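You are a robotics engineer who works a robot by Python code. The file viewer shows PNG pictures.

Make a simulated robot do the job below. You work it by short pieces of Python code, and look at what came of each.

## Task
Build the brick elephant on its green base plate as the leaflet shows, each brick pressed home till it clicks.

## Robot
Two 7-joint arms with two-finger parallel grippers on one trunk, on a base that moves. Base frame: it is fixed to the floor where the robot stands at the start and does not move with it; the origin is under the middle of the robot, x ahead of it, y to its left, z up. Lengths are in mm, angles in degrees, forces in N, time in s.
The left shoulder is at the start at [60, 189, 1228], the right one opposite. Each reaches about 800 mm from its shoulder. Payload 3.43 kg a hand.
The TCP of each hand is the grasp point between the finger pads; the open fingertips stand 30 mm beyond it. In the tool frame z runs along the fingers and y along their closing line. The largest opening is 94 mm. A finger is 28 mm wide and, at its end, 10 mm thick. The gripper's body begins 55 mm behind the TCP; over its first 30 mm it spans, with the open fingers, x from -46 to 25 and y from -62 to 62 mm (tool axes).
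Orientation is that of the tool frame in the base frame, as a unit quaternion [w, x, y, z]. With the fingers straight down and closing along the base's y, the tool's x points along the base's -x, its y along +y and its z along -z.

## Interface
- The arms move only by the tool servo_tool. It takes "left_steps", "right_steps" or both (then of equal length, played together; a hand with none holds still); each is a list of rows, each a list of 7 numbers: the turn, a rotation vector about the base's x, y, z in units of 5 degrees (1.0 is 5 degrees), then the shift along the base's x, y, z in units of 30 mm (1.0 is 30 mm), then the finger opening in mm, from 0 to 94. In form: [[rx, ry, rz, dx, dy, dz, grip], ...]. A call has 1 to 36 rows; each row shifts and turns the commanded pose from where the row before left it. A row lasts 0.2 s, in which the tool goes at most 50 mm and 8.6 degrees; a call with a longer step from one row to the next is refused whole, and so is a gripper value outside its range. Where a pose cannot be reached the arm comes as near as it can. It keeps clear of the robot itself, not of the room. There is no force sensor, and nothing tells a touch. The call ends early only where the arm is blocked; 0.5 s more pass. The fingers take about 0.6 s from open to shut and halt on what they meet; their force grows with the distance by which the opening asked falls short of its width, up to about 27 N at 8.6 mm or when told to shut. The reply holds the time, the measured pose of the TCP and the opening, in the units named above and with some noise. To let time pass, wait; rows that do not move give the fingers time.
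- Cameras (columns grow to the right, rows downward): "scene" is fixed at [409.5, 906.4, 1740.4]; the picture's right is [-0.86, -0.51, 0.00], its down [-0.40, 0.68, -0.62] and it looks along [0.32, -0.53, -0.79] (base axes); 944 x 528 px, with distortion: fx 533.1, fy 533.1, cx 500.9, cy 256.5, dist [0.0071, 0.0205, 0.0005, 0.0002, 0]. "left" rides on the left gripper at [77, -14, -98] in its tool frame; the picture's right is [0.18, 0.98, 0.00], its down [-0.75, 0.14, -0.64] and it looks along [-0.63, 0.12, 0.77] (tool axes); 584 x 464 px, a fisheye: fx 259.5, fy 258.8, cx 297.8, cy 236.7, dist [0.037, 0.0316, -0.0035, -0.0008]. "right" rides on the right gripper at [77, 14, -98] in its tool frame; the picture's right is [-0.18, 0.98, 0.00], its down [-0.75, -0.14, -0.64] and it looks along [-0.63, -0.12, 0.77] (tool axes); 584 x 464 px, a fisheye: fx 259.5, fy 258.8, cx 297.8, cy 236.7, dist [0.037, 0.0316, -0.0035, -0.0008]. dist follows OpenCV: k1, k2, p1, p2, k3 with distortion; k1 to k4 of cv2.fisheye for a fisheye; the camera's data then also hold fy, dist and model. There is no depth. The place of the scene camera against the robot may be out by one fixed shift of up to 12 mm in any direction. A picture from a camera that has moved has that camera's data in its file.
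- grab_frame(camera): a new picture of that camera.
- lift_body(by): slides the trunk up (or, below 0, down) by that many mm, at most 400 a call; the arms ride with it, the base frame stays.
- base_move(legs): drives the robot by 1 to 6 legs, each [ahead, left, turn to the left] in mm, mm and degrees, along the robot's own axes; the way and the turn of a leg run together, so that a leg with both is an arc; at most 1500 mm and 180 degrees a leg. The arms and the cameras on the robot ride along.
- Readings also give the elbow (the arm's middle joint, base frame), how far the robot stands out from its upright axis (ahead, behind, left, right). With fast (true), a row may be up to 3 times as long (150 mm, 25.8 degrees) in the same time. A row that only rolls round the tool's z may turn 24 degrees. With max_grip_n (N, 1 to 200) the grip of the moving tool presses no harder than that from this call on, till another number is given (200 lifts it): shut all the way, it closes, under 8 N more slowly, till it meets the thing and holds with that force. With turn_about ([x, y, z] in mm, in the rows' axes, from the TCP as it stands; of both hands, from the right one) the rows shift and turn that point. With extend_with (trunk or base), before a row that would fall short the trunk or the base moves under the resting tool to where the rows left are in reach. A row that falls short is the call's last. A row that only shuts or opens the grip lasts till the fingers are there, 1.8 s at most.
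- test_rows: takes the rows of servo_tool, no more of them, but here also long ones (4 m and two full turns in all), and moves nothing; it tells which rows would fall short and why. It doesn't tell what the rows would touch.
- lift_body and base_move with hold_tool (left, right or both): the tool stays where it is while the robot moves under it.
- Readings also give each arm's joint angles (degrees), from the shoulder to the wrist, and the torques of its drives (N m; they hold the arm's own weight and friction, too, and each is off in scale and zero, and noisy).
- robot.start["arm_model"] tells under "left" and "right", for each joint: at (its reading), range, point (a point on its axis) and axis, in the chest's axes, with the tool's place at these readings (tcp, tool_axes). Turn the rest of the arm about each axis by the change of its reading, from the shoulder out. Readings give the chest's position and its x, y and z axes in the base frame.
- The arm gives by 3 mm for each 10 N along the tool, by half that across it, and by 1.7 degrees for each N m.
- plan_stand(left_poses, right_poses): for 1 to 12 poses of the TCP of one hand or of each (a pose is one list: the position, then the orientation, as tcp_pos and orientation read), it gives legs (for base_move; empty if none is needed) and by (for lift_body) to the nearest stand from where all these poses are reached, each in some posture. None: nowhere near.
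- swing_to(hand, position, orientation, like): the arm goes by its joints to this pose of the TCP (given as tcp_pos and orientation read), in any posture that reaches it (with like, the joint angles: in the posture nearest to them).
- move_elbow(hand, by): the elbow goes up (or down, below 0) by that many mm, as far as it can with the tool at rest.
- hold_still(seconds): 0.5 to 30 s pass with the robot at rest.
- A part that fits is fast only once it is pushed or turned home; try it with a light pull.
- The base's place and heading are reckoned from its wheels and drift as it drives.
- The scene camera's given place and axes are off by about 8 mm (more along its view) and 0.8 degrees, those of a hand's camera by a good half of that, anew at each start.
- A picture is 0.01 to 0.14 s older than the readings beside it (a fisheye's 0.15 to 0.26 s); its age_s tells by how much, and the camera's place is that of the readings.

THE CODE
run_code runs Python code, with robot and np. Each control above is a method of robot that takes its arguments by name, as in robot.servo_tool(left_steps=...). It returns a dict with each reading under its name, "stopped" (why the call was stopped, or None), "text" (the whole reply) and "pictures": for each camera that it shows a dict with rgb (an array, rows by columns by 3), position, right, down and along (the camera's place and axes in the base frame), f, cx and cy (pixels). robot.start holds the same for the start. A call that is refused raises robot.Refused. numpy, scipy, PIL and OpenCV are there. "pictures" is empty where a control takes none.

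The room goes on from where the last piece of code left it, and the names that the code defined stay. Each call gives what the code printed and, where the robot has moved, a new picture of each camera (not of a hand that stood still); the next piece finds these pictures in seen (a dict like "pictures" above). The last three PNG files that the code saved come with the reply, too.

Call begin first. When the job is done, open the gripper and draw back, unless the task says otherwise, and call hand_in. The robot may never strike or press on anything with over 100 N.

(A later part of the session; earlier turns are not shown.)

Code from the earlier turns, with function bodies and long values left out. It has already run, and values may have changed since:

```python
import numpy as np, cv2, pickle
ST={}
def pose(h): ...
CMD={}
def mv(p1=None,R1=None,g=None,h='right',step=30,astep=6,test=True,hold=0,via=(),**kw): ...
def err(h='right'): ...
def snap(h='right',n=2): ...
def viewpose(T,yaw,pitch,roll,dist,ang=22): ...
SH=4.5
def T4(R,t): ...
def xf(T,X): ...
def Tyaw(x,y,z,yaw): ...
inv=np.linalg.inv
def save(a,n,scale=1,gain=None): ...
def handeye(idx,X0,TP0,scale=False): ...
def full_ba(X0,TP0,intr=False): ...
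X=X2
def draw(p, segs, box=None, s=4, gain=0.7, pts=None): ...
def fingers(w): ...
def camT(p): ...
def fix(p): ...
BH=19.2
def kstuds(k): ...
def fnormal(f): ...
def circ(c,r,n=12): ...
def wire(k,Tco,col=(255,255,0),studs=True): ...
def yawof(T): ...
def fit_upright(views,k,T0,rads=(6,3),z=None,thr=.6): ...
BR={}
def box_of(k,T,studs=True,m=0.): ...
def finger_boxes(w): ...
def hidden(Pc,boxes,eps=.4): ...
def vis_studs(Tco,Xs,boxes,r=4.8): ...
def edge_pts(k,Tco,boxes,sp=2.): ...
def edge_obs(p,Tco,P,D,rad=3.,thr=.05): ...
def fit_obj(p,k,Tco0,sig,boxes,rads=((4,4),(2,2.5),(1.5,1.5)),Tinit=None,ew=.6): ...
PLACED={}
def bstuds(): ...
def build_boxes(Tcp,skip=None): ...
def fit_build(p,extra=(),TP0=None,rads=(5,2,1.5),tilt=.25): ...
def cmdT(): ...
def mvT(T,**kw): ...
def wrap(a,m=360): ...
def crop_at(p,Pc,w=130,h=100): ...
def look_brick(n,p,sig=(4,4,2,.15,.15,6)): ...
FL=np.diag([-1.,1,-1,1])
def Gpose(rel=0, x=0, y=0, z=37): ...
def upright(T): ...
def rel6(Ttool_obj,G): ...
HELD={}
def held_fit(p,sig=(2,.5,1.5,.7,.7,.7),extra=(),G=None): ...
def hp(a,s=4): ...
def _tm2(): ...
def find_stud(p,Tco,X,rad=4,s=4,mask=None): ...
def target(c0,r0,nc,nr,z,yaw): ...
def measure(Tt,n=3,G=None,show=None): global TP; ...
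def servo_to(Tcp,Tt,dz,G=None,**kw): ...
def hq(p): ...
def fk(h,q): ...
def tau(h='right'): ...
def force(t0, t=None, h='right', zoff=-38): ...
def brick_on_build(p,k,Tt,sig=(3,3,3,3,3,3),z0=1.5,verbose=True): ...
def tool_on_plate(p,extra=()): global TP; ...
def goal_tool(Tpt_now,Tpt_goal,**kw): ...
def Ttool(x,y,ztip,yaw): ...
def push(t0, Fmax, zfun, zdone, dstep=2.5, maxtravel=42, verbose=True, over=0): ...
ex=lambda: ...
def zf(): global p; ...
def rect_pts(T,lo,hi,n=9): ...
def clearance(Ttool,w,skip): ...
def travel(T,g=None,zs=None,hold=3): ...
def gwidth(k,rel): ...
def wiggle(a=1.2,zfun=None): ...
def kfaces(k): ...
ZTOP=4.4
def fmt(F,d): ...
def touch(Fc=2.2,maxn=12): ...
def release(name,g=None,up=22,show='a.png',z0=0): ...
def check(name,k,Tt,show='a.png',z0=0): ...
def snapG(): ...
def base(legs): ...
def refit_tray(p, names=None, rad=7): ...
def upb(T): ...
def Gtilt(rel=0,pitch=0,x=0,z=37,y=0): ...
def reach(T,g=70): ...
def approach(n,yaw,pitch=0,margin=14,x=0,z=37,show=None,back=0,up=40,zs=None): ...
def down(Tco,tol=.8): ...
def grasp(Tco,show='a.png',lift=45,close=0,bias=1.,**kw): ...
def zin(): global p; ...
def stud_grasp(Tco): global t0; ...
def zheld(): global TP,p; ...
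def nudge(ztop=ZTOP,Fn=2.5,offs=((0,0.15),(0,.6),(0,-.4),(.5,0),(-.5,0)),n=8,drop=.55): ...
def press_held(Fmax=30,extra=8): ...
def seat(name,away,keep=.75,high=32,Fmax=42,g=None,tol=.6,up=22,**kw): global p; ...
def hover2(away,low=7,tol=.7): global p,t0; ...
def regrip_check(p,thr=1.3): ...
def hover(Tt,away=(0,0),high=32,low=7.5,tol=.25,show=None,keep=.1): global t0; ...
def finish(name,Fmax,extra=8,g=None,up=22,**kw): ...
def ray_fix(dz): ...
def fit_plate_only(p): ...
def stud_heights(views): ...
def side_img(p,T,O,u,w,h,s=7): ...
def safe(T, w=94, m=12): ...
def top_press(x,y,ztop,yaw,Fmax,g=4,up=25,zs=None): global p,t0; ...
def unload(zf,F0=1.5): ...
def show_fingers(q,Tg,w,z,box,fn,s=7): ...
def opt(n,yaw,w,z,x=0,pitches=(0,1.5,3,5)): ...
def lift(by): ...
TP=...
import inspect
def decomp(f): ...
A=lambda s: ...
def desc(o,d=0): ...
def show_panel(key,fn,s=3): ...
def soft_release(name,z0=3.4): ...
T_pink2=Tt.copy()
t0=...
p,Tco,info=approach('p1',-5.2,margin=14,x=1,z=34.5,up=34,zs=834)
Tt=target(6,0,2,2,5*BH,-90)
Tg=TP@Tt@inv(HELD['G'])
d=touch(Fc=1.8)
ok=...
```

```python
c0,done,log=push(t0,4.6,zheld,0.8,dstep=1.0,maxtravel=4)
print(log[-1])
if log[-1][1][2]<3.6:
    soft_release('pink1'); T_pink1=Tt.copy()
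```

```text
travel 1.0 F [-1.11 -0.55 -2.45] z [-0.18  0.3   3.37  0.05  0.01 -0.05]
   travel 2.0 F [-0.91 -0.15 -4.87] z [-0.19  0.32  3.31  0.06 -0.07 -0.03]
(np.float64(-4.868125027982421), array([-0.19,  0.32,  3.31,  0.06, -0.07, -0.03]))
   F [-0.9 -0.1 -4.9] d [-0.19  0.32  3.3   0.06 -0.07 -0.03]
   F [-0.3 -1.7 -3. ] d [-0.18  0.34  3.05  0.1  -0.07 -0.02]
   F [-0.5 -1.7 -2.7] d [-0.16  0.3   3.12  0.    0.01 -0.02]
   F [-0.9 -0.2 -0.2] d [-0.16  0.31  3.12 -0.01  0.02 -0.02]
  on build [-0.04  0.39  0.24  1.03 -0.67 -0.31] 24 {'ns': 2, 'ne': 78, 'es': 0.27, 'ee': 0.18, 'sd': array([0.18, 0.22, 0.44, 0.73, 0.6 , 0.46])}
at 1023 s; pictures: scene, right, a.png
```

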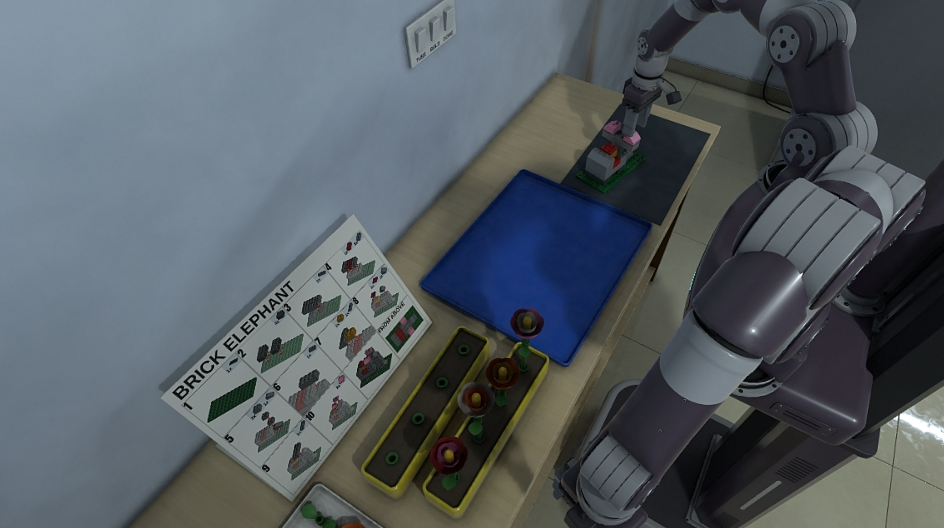

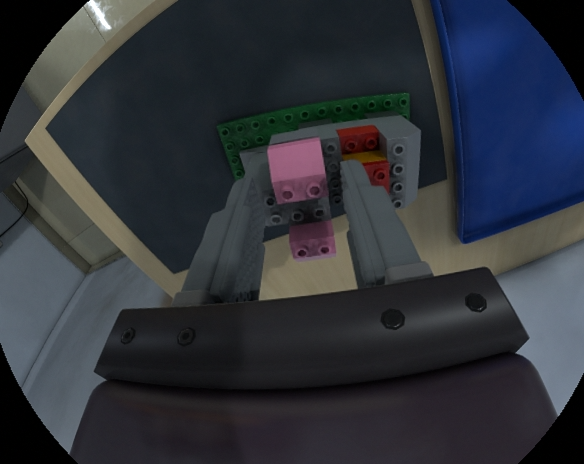

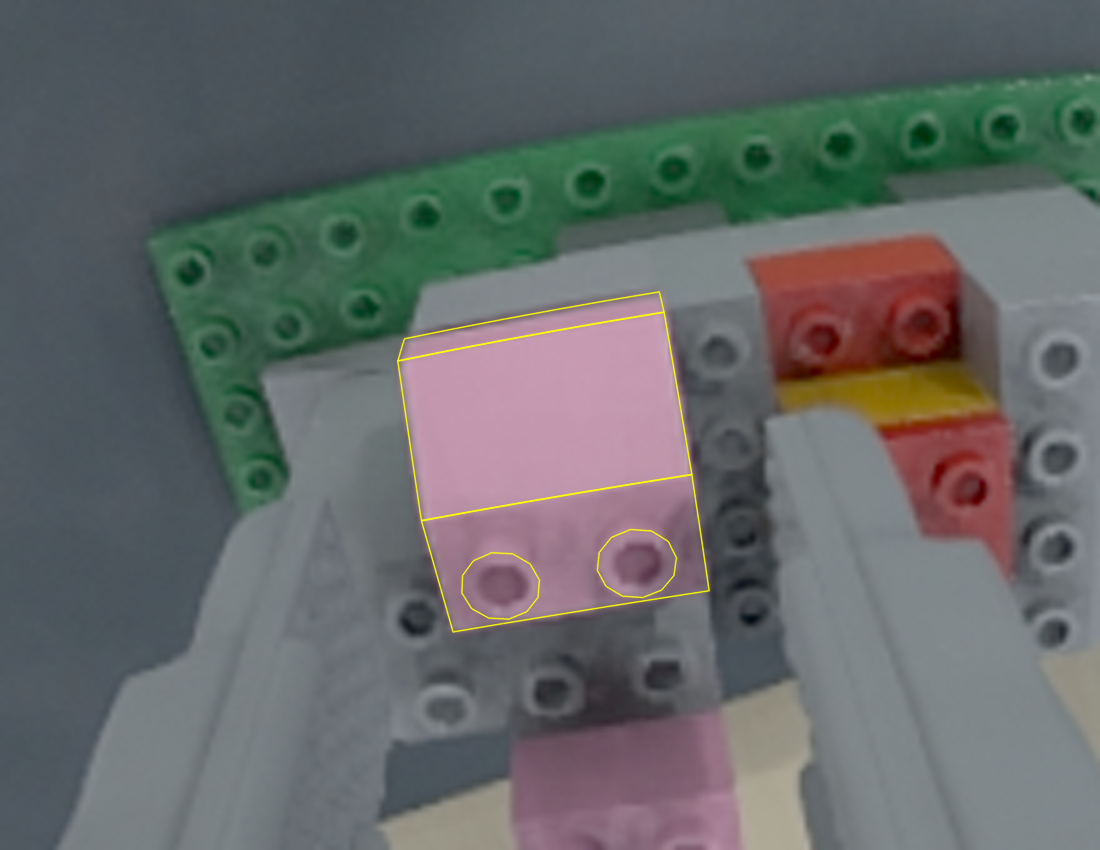

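```python
print(decomp(Ttool)); print(decomp(tool_on_plate)); print(decomp(goal_tool)); print(decomp(err))
e=err()[0]; CMD['right'][0]=CMD['right'][0]+e; print(e, err()[0])
zt=6*BH+SH
goal=Ttool(16,0,zt+3.4+16,180); print((TP@goal)[:3,3], reach(TP@goal))
travel(TP@goal,g=47,zs=955)
for h in (10,6):
    p=snap(); Tpt,info=tool_on_plate(p); print(rel6(Tpt,Ttool(16,0,zt+3.4,180)),info)
    goal_tool(Tpt,Ttool(16,0,zt+3.4+h-1,180),hold=2)
p=snap(n=3); Tpt,info=tool_on_plate(p); print(Tpt[:3,3]-[16,0,zt+29.05],rel6(Tpt,Ttool(16,0,zt,180)),info,p['grip'])
Tcp=inv(X)@inv(Tpt)
save(draw(p,wire('S22',Tcp@PLACED['pink1'][1])+wire('S22',Tcp@PLACED['pink2'][1]),(170,60,430,260),4,.6),'a.png')
```

```text
return (Tyaw(x,y,(ztip+30),yaw)@FL)
_=fit_build(p,extra); Tcp=_0; info=_1; IF_FALSE (info['n']bool(>=)8) ->L74; TP=(camT(p)@Tcp); L74:; return ((inv(Tcp)@inv(X)),info)
<BUILD_MAP >; <CALL_FUNCTION_EX >; return (((cmdT()@inv(Tpt_now))@Tpt_goal))+kw
_=pose(h); p=_0; R=_1; return ((p-CMD[h][0]),np.degrees(Rot.from_matrix((R@CMD[h][1].T)).as_rotvec()))
[-3.22 -7.43 -3.28] [0. 0. 0.]
[ 688.95 -206.63  938.66] (True, 'every row is in reach')
[ 0.08 -0.74 16.96 -0.19  0.18  0.15] {'n': 36, 'of': 36, 'e': 0.2, 'sd': array([0.06, 0.07, 0.15, 0.05, 0.04, 0.05])}
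[-0.01  0.27  9.3   0.11 -0.18  0.14] {'n': 33, 'of': 33, 'e': 0.15, 'sd': array([0.05, 0.07, 0.15, 0.05, 0.05, 0.04])}
[-0.69  0.58  9.14] [-0.69  0.58  8.19  0.13 -0.2   0.12] {'n': 32, 'of': 32, 'e': 0.16, 'sd': array([0.05, 0.07, 0.14, 0.05, 0.05, 0.05])} 46.3
at 1029 s; pictures: scene, right, a.png
```

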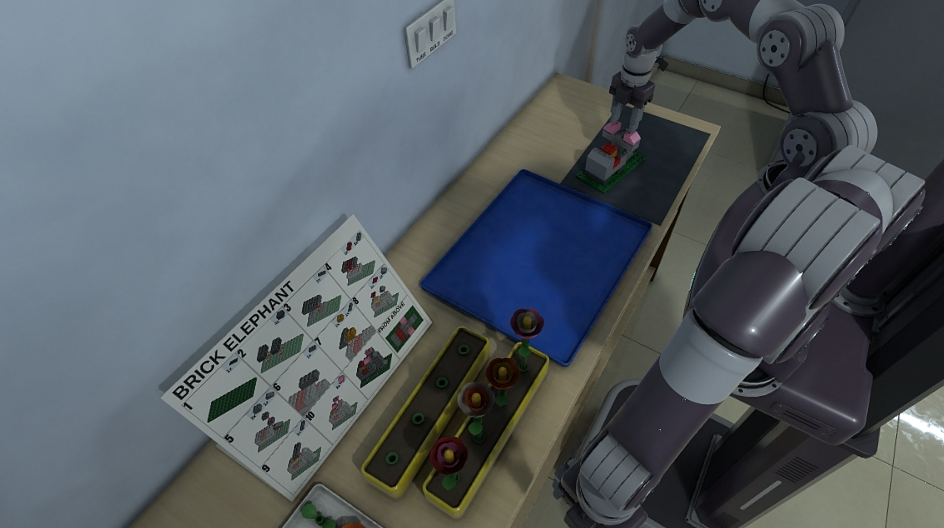

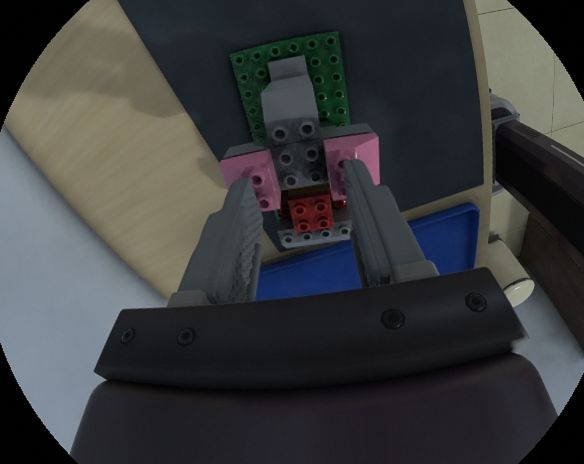

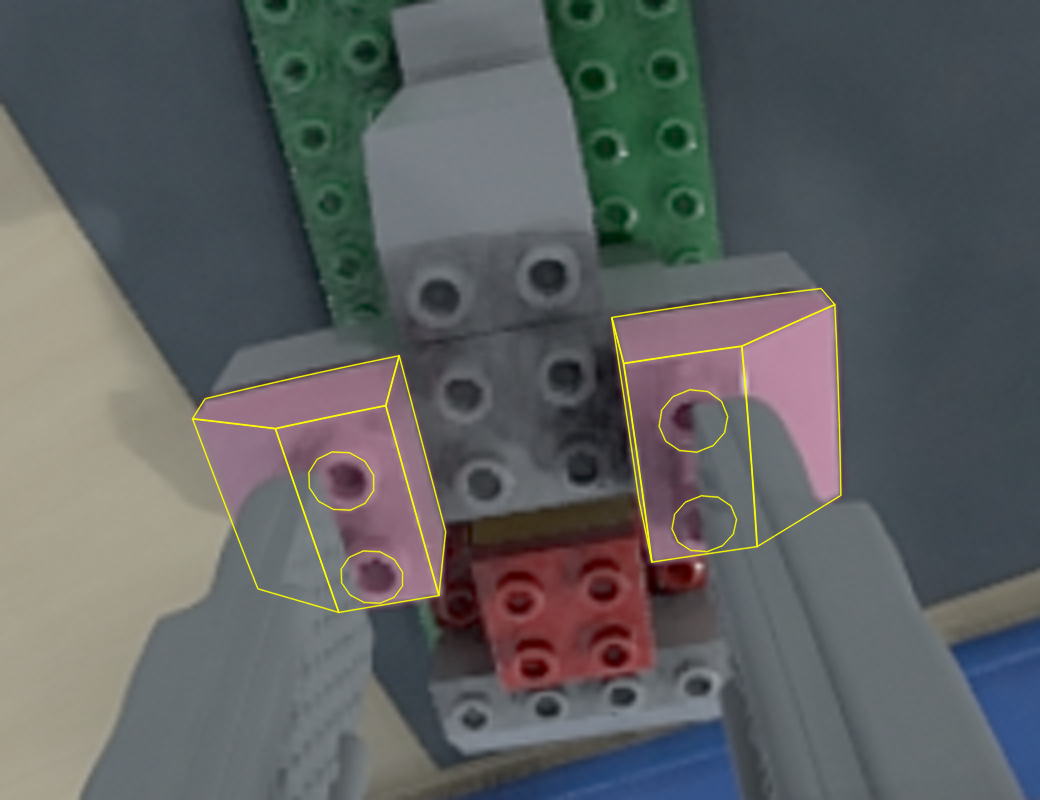

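```python
def zf():
    p=snap(n=1); Tpt,info=tool_on_plate(p)
    return np.r_[Tpt[:3,3]-[16,0,zt+29.05], rel6(Tpt,Ttool(16,0,zt,180))[3:], p['grip']]
def zf3():
    v=zf(); return v
def pinkview(fn,z=0):
    p=snap(n=3); Tpt,info=tool_on_plate(p); Tcp=inv(X)@inv(Tpt)
    save(draw(p,wire('S22',Tcp@Tyaw(0,0,z,0)@T_pink1)+wire('S22',Tcp@Tyaw(0,0,z,0)@T_pink2),(200,90,400,240),6,.6),fn); return p
t0=tau()
c0,done,log=push(t0,13,zf,-9,dstep=1.5)
p=pinkview('a.png',log[-1][1][2])
```

```text
travel 1.5 F [0.15 0.04 0.3 ] z [-1.4   0.09  8.34  0.19 -0.26  0.11 46.3 ]
   travel 3.0 F [ 0.38 -0.1  -0.28] z [-0.95  0.34  7.65  0.17 -0.22  0.11 46.3 ]
   travel 4.5 F [-0.03  0.19  0.33] z [-1.13  0.19  5.59  0.21 -0.23  0.11 46.3 ]
   travel 6.0 F [-0.01  0.12  0.24] z [-0.59  0.09  4.34  0.18 -0.21  0.11 46.7 ]
   travel 7.5 F [-0.48  0.   -3.26] z [-0.44  0.42  3.08  0.18 -0.23  0.12 46.3 ]
   travel 9.0 F [-0.14 -0.21 -5.41] z [-0.38  0.37  3.1   0.13 -0.25  0.11 46.5 ]
   travel 10.5 F [ 0.22 -0.26 -7.61] z [-0.42  0.35  3.04  0.15 -0.27  0.12 46.3 ]
   travel 12.0 F [ 0.06 -0.17 -9.04] z [-0.46  0.35  2.94  0.25 -0.31  0.1  46.2 ]
   travel 13.5 F [  0.1    0.96 -13.22] z [-0.52  0.28  2.91  0.38 -0.39  0.09 46.2 ]
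at 1034 s; pictures: scene, right, a.png
```

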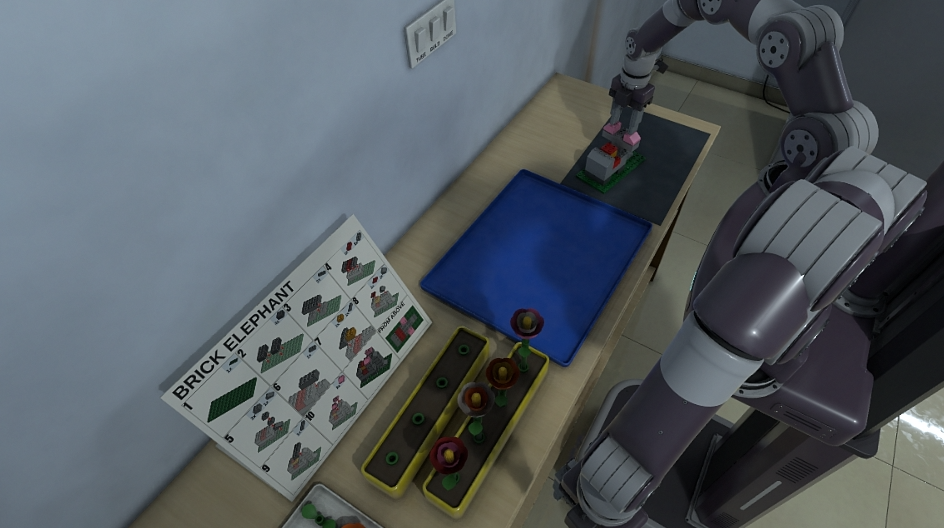

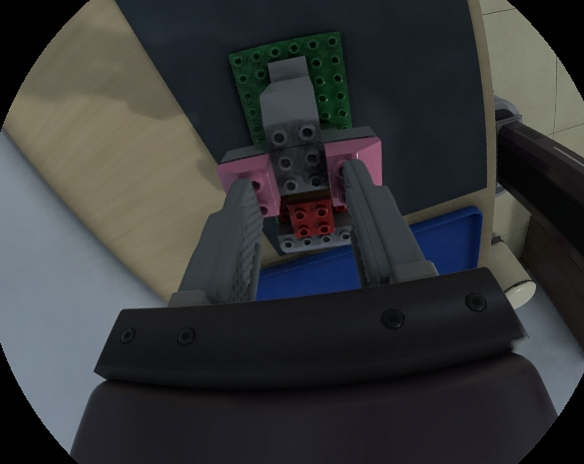

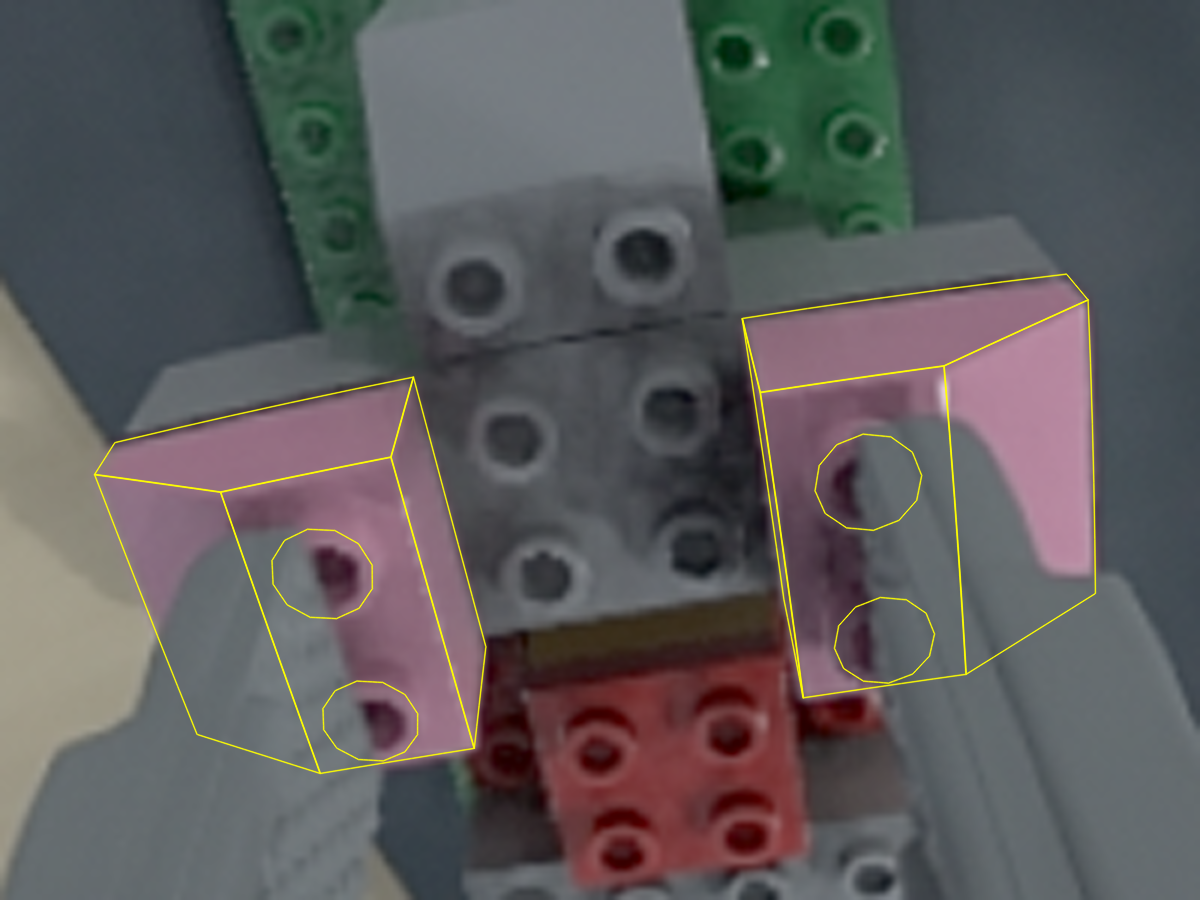

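```python
c0,done,log=push(t0,29,zf,-9,dstep=1.5,maxtravel=16)
p=pinkview('a.png',max(0,log[-1][1][2]))
```

```text
travel 1.5 F [  1.6    1.92 -16.76] z [-0.56  0.29  2.82  0.51 -0.45  0.1  46.1 ]
   travel 3.0 F [  1.18   1.42 -18.91] z [-0.69  0.47  2.68  0.6  -0.56  0.09 45.9 ]
   travel 4.5 F [  0.55   2.55 -20.23] z [-0.75  0.63  2.31  0.85 -0.61  0.13 45.9 ]
   travel 6.0 F [  0.97   2.86 -19.95] z [-0.62  0.66  2.1   0.89 -0.4   0.09 46.2 ]
   travel 7.5 F [  1.42   1.68 -22.16] z [-0.55  0.22  0.52  0.72 -0.37  0.1  46.1 ]
   travel 9.0 F [  1.48   0.79 -24.51] z [-0.48 -0.19  0.14  0.66 -0.31  0.14 46.1 ]
   travel 10.5 F [  1.77   1.34 -28.21] z [-0.38 -0.22  0.14  0.67 -0.27  0.11 46.1 ]
   travel 12.0 F [  1.78   1.13 -30.31] z [-0.33 -0.26  0.1   0.7  -0.23  0.1  46.2 ]
at 1038 s; pictures: scene, a.png
```

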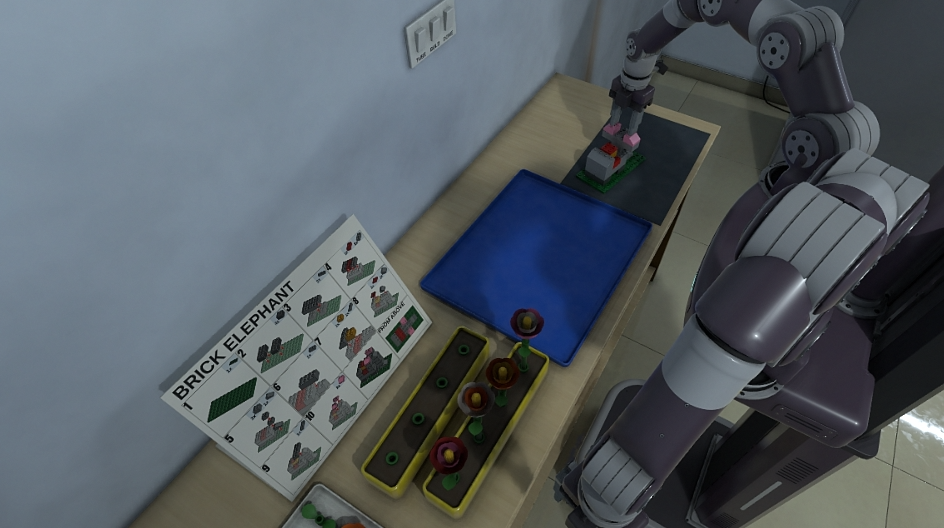

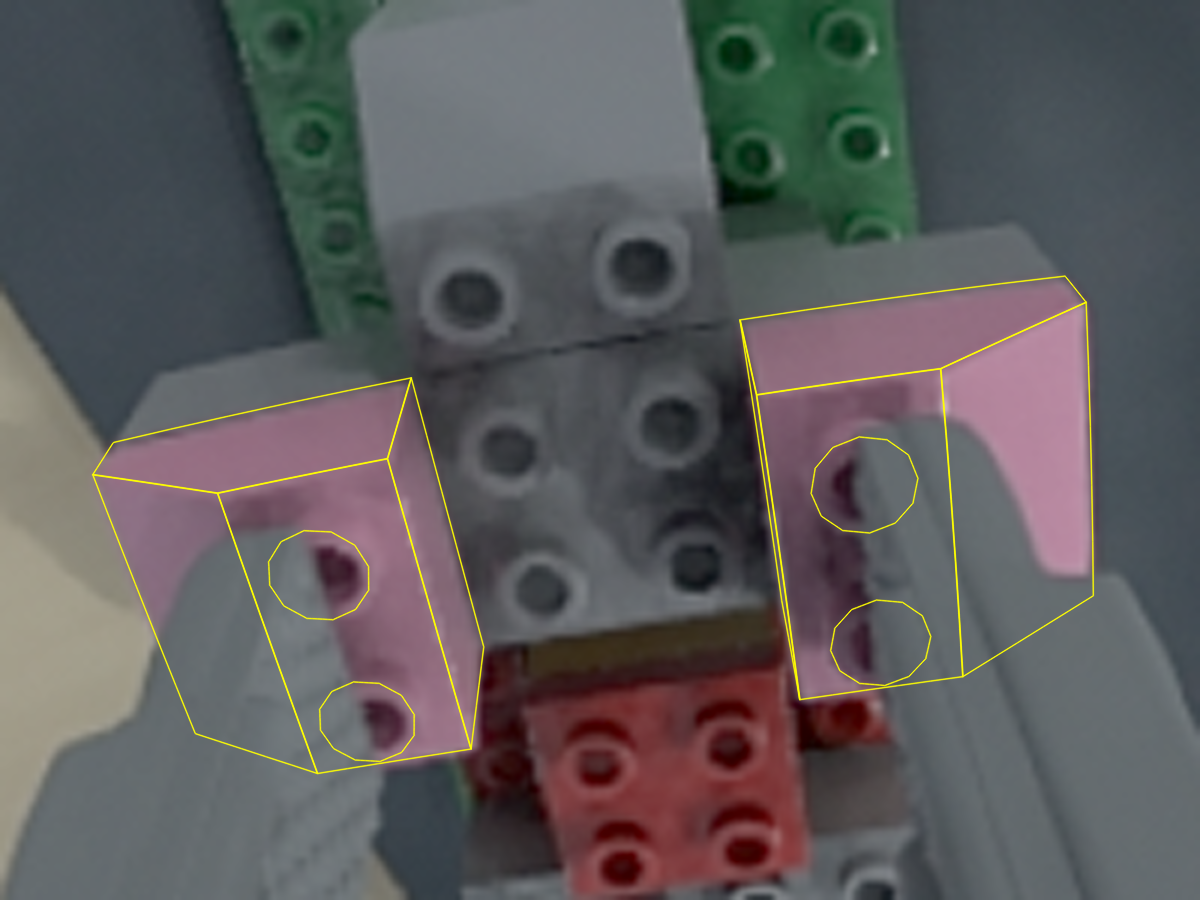

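```python
c0,done,log=push(t0,43,zf,-9,dstep=2,maxtravel=14)
p=pinkview('b.png',0)
print(unload(zf,2.5)); mv(CMD['right'][0]+[0,0,22],step=11,hold=2)
PLACED['pink1']=('S22',T_pink1); PLACED['pink2']=('S22',T_pink2)
p=pinkview('a.png',0)
for n in ('pink1','pink2','ears'):
    k,T=PLACED[n]; r=brick_on_build(p,k,T,sig=(2,2,3,2.5,2.5,1))
```

```text
travel 2.0 F [  1.62   2.4  -34.44] z [-0.35 -0.24  0.01  0.7  -0.25  0.11 46.2 ]
   travel 4.0 F [  1.77   2.53 -38.26] z [-0.41 -0.22 -0.08  0.69 -0.3   0.15 46.2 ]
   travel 6.0 F [  1.5   -0.12 -45.94] z [-0.43 -0.19 -0.12  0.68 -0.33  0.15 46.3 ]
[ 0.2  -0.09 -2.4 ]
  on build [ 0.1   0.35  1.37 -0.37  0.46 -0.17] 34 {'ns': 1, 'ne': 55, 'es': 0.75, 'ee': 0.18, 'sd': array([0.27, 0.35, 1.05, 0.56, 0.82, 0.41])}
  on build [ 0.07 -0.63  1.14  0.38 -0.17  0.17] 35 {'ns': 0, 'ne': 14, 'es': None, 'ee': 0.14, 'sd': array([0.93, 1.36, 2.29, 2.34, 2.31, 0.71])}
  on build [0.  0.  1.5 0.  0.  0. ] 32 {'ns': 4, 'ne': 20, 'es': 0.68, 'ee': 0.39, 'sd': array([0.71, 0.94, 1.42, 1.41, 1.73, 0.49])}
at 1042 s; pictures: scene, right, b.png, a.png
```

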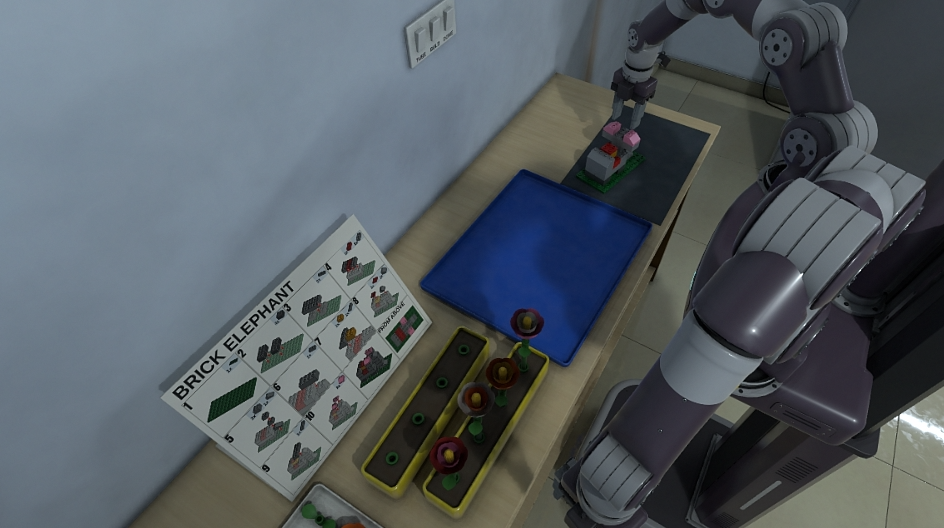

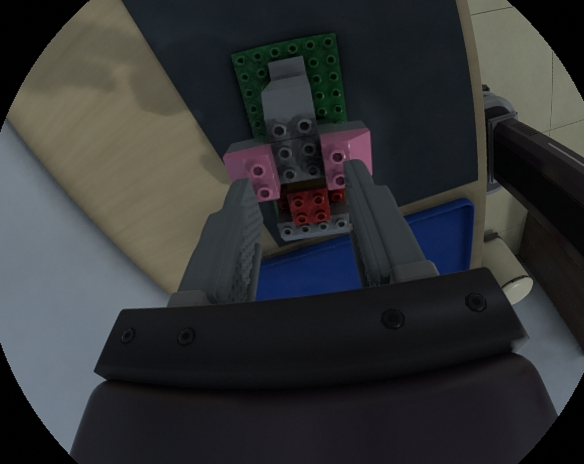

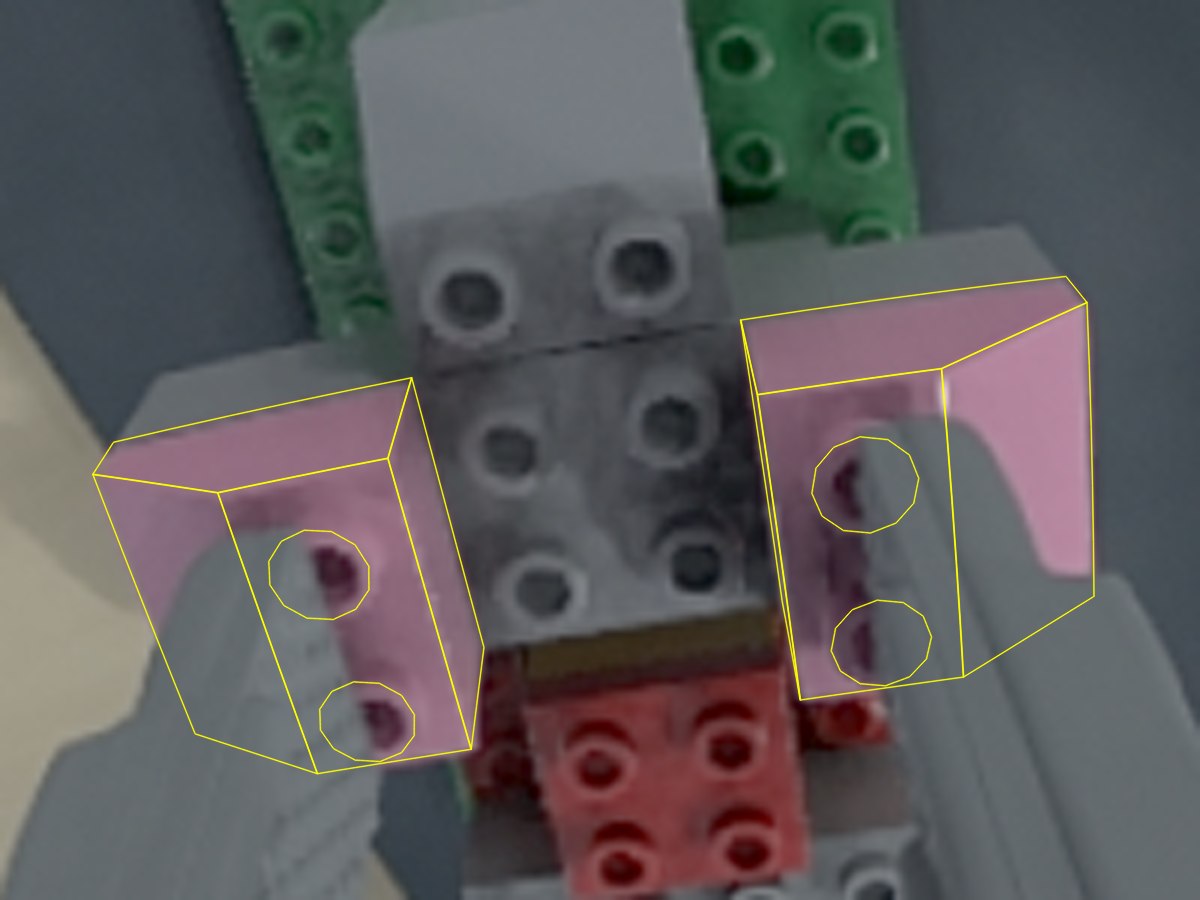

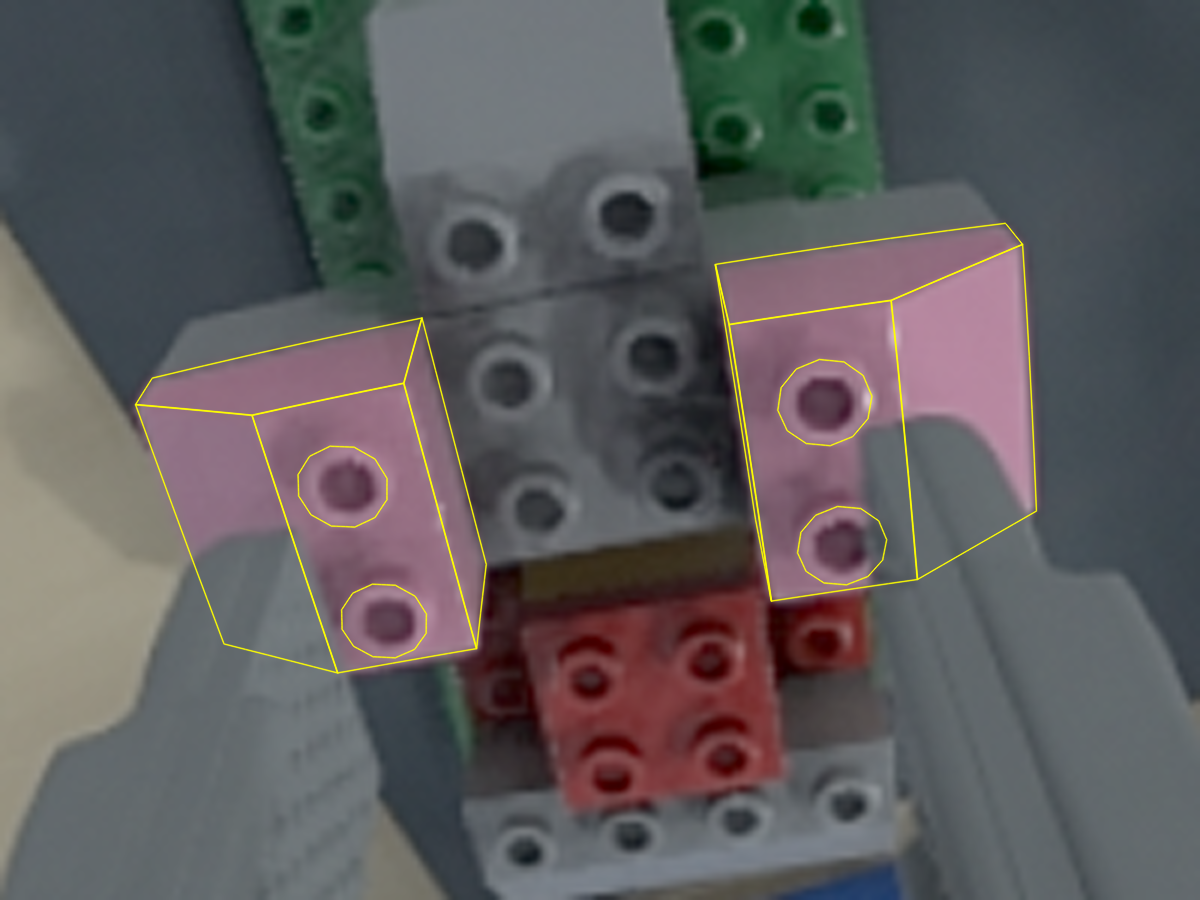

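```python
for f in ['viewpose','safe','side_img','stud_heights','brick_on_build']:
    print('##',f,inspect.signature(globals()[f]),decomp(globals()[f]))
Bc=TP@Tyaw(16,0,100,0)
for pitch in (18,35,50,60):
    for dist in (120,140,160):
        T=viewpose(Bc,yawof(TP)+180,pitch,0,dist); print(pitch,dist,np.round(T[:3,3]),safe(T),reach(T)[0])
```

```text
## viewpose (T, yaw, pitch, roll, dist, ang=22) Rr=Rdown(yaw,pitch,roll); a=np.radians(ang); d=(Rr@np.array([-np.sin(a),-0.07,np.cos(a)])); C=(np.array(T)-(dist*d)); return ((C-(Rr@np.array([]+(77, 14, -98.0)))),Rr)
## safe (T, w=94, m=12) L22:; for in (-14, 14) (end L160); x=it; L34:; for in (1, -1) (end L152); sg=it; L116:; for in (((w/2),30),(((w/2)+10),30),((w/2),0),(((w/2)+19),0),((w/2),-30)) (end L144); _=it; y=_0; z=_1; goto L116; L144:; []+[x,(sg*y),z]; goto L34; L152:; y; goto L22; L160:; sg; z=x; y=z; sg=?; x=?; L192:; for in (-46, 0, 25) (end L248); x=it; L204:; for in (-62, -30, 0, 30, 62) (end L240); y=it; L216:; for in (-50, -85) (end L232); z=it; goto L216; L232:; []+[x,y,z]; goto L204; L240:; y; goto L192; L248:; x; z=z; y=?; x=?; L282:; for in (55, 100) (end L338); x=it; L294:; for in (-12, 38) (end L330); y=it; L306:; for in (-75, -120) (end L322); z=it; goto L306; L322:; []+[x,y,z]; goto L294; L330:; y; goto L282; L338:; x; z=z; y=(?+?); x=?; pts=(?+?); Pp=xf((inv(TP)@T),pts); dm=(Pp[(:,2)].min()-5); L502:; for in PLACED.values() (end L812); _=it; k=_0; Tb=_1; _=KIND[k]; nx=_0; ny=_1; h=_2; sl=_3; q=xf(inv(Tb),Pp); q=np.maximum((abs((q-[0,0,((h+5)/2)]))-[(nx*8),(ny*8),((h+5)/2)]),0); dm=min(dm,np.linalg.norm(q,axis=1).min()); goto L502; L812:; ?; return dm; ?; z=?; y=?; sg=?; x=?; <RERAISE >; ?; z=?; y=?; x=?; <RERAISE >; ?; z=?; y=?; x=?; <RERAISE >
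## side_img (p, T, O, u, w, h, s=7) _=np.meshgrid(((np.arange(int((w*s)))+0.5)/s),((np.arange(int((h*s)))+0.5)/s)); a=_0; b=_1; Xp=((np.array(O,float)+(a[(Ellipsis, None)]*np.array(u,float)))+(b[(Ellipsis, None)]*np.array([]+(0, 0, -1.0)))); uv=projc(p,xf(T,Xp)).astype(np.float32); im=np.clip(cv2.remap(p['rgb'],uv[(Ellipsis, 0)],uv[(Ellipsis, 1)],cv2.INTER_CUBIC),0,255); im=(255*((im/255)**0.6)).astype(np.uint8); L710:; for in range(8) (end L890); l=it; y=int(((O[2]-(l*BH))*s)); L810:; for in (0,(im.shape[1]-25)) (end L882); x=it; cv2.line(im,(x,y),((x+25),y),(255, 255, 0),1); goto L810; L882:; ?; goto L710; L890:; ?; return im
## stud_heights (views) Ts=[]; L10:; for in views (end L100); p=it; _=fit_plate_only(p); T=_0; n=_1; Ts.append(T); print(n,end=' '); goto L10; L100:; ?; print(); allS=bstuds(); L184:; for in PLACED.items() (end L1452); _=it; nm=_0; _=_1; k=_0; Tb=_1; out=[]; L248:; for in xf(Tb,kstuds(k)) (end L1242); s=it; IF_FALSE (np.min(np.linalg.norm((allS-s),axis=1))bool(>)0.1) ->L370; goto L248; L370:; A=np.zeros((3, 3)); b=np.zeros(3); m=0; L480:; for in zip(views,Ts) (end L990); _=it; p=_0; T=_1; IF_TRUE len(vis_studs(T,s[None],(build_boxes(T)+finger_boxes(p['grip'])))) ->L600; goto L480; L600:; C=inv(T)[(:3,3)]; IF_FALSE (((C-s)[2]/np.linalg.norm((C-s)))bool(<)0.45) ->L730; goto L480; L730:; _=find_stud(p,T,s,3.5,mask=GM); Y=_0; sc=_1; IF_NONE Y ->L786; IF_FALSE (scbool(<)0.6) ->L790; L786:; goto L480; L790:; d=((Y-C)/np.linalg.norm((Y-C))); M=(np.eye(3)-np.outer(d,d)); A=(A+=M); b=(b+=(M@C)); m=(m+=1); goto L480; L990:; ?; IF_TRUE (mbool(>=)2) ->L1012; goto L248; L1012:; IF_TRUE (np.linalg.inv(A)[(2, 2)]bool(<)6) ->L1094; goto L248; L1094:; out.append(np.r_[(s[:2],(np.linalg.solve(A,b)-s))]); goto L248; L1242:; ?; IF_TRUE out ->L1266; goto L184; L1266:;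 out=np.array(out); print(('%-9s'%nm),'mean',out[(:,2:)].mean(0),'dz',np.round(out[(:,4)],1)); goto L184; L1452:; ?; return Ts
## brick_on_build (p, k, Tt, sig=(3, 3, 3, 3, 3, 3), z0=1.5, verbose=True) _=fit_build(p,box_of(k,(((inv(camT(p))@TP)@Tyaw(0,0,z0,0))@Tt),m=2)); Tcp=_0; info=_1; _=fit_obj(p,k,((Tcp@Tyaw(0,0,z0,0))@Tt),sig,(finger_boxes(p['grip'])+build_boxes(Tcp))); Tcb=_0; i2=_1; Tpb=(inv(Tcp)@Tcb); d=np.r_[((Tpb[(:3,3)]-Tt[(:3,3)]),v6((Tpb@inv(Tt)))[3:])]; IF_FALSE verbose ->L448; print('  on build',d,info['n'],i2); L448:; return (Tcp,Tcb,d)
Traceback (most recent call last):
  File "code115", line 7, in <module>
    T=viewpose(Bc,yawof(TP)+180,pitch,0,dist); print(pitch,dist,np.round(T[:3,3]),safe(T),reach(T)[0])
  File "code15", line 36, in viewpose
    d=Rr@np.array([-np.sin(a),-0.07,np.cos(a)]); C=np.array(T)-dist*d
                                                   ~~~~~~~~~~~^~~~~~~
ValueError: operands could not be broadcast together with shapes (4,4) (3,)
at 1042 s; pictures: none, as the robot has not moved
```

```python
Bc=xf(TP,[32,0,96])
for pitch in (18,35,50,60):
    for dist in (130,150,170,190):
        pos,R=viewpose(Bc,yawof(TP)+180,pitch,0,dist); T=T4(R,pos); print(pitch,dist,np.round(pos),np.round(xf(inv(TP)@T,X[:3,3])),round(safe(T),1),reach(T)[0])
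```

```text
18 130 [ 695. -203.  896.] [105.  -7. 191.] 0.0 True
18 150 [ 691. -215.  911.] [118.  -8. 207.] 0.0 True
18 170 [ 686. -227.  926.] [131. -10. 222.] 10.5 True
18 190 [ 682. -239.  942.] [144. -11. 237.] 27.7 True
35 130 [ 693. -212.  900.] [130.  -7. 166.] 0.0 False
35 150 [ 688. -228.  911.] [147.  -8. 177.] 0.8 False
35 170 [ 682. -244.  922.] [163. -10. 188.] 15.7 False
35 190 [ 677. -260.  933.] [180. -11. 199.] 28.9 False
50 130 [ 691. -221.  902.] [145.  -7. 138.] 0.0 False
50 150 [ 685. -239.  908.] [164.  -8. 144.] 4.1 False
50 170 [ 679. -258.  914.] [183. -10. 151.] 16.6 False
50 190 [ 673. -276.  920.] [202. -11. 157.] 32.6 False
60 130 [ 689. -227.  901.] [150.  -7. 118.] 0.0 False
60 150 [ 683. -246.  904.] [170.  -8. 121.] 6.2 False
60 170 [ 677. -265.  907.] [190. -10. 124.] 18.6 False
60 190 [ 671. -284.  910.] [210. -11. 126.] 35.4 False
at 1042 s; pictures: scene
```

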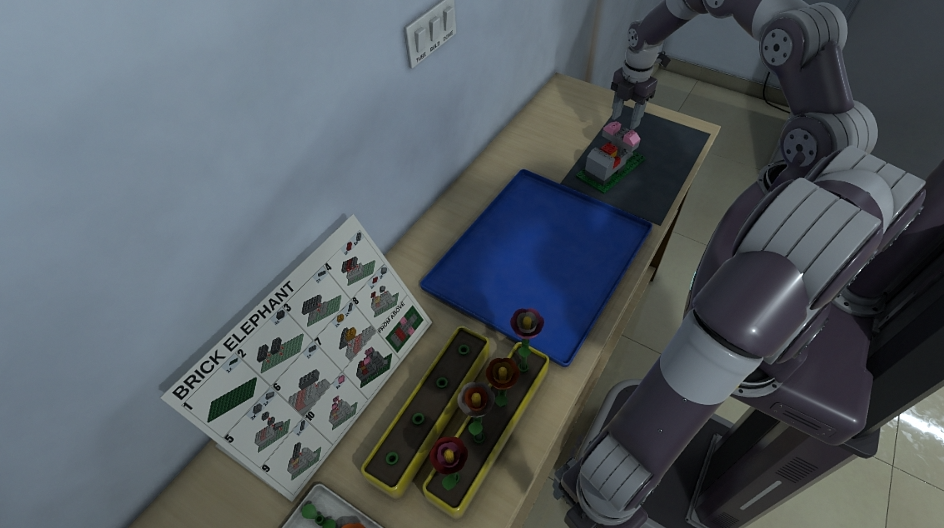

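```python
res=[]
Bc=xf(TP,[32,10,96])
for dy in (180,150,135):
  for pitch in (10,18,25,32,40,50):
    for ang in (22,32,42):
        for dist in (130,145,160,175,190,210):
            pos,R=viewpose(Bc,yawof(TP)+dy,pitch,0,dist,ang); T=T4(R,pos); s=safe(T)
            if s>13:
                res.append((np.sin(np.radians(pitch+ang))/dist,dy,pitch,ang,dist,round(s,1),T)); break
res.sort(key=lambda r:-r[0])
n=0
for r in res[:40]:
    ok=reach(r[-1])[0]
    if ok: print(round(r[0]*260,2),r[1:6],np.round(r[-1][:3,3])); n+=1
    if n>12: break
```

```text
1.28 (180, 10, 42, 160, np.float64(14.3)) [ 690. -256.  881.]
1.24 (135, 50, 42, 210, np.float64(14.0)) [ 622. -268.  854.]
1.23 (135, 40, 42, 210, np.float64(16.4)) [ 622. -268.  869.]
1.19 (150, 32, 42, 210, np.float64(28.0)) [ 637. -285.  881.]
1.19 (135, 32, 42, 210, np.float64(17.2)) [ 623. -267.  881.]
1.18 (135, 50, 22, 210, np.float64(22.2)) [ 631. -262.  926.]
1.14 (150, 25, 42, 210, np.float64(27.8)) [ 639. -283.  891.]
1.14 (135, 25, 42, 210, np.float64(17.1)) [ 625. -266.  891.]
1.11 (150, 32, 32, 210, np.float64(16.7)) [ 646. -275.  915.]
1.11 (150, 32, 22, 190, np.float64(13.3)) [ 671. -250.  935.]
1.09 (135, 40, 22, 210, np.float64(22.8)) [ 641. -256.  938.]
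1.07 (150, 18, 42, 210, np.float64(26.9)) [ 641. -280.  901.]
1.07 (135, 18, 42, 210, np.float64(16.2)) [ 628. -264.  901.]
at 1042 s; pictures: scene
```

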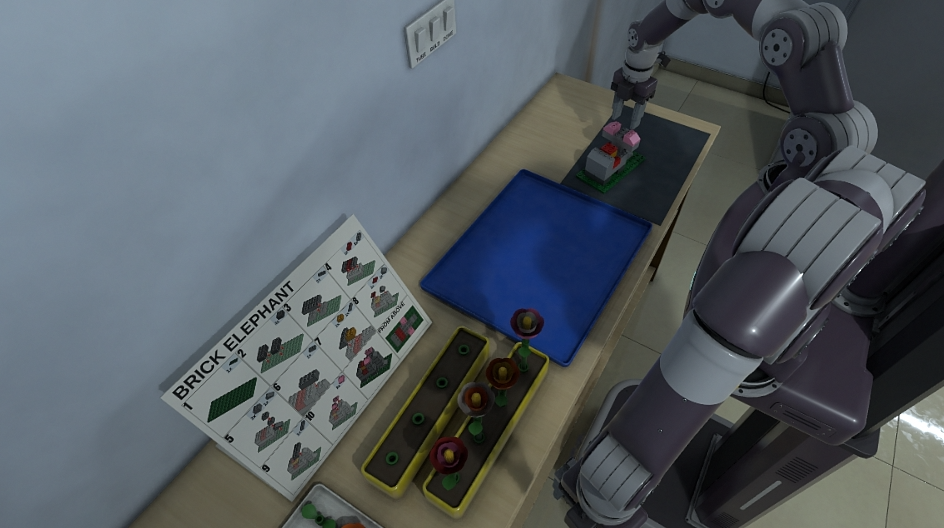

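```python
pos,R=viewpose(xf(TP,[32,4,96]),yawof(TP)+180,10,0,165,42); T=T4(R,pos)
print([round(safe(Tyaw(0,0,z,0)@T),1) for z in (0,10,20,40,60)])
mv(CMD['right'][0]+[0,0,15],hold=1)
mv([pos[0],pos[1],CMD['right'][0][2]],R,g=94,step=15,hold=1); mv(pos,step=15,hold=3)
pA=snap(n=8); Tcp,info=fit_build(pA); print(info)
im=side_img(pA,Tcp,[32,56,128],[0,-1,0],112,75,s=12)
save(im,'a.png')
save(draw(pA,wire('S22',Tcp@T_pink1)+wire('S22',Tcp@T_pink2)+wire('B62',Tcp@PLACED['ears'][1],studs=False),crop_at(pA,xf(Tcp,[32,0,96]),100,65),7,.6),'b.png')
```

```text
[np.float64(18.2), np.float64(18.2), np.float64(18.2), np.float64(19.5), np.float64(32.7)]
{'n': 30, 'of': 34, 'e': 0.19, 'sd': array([0.06, 0.07, 0.14, 0.04, 0.08, 0.06])}
at 1046 s; pictures: scene, right, a.png, b.png
```

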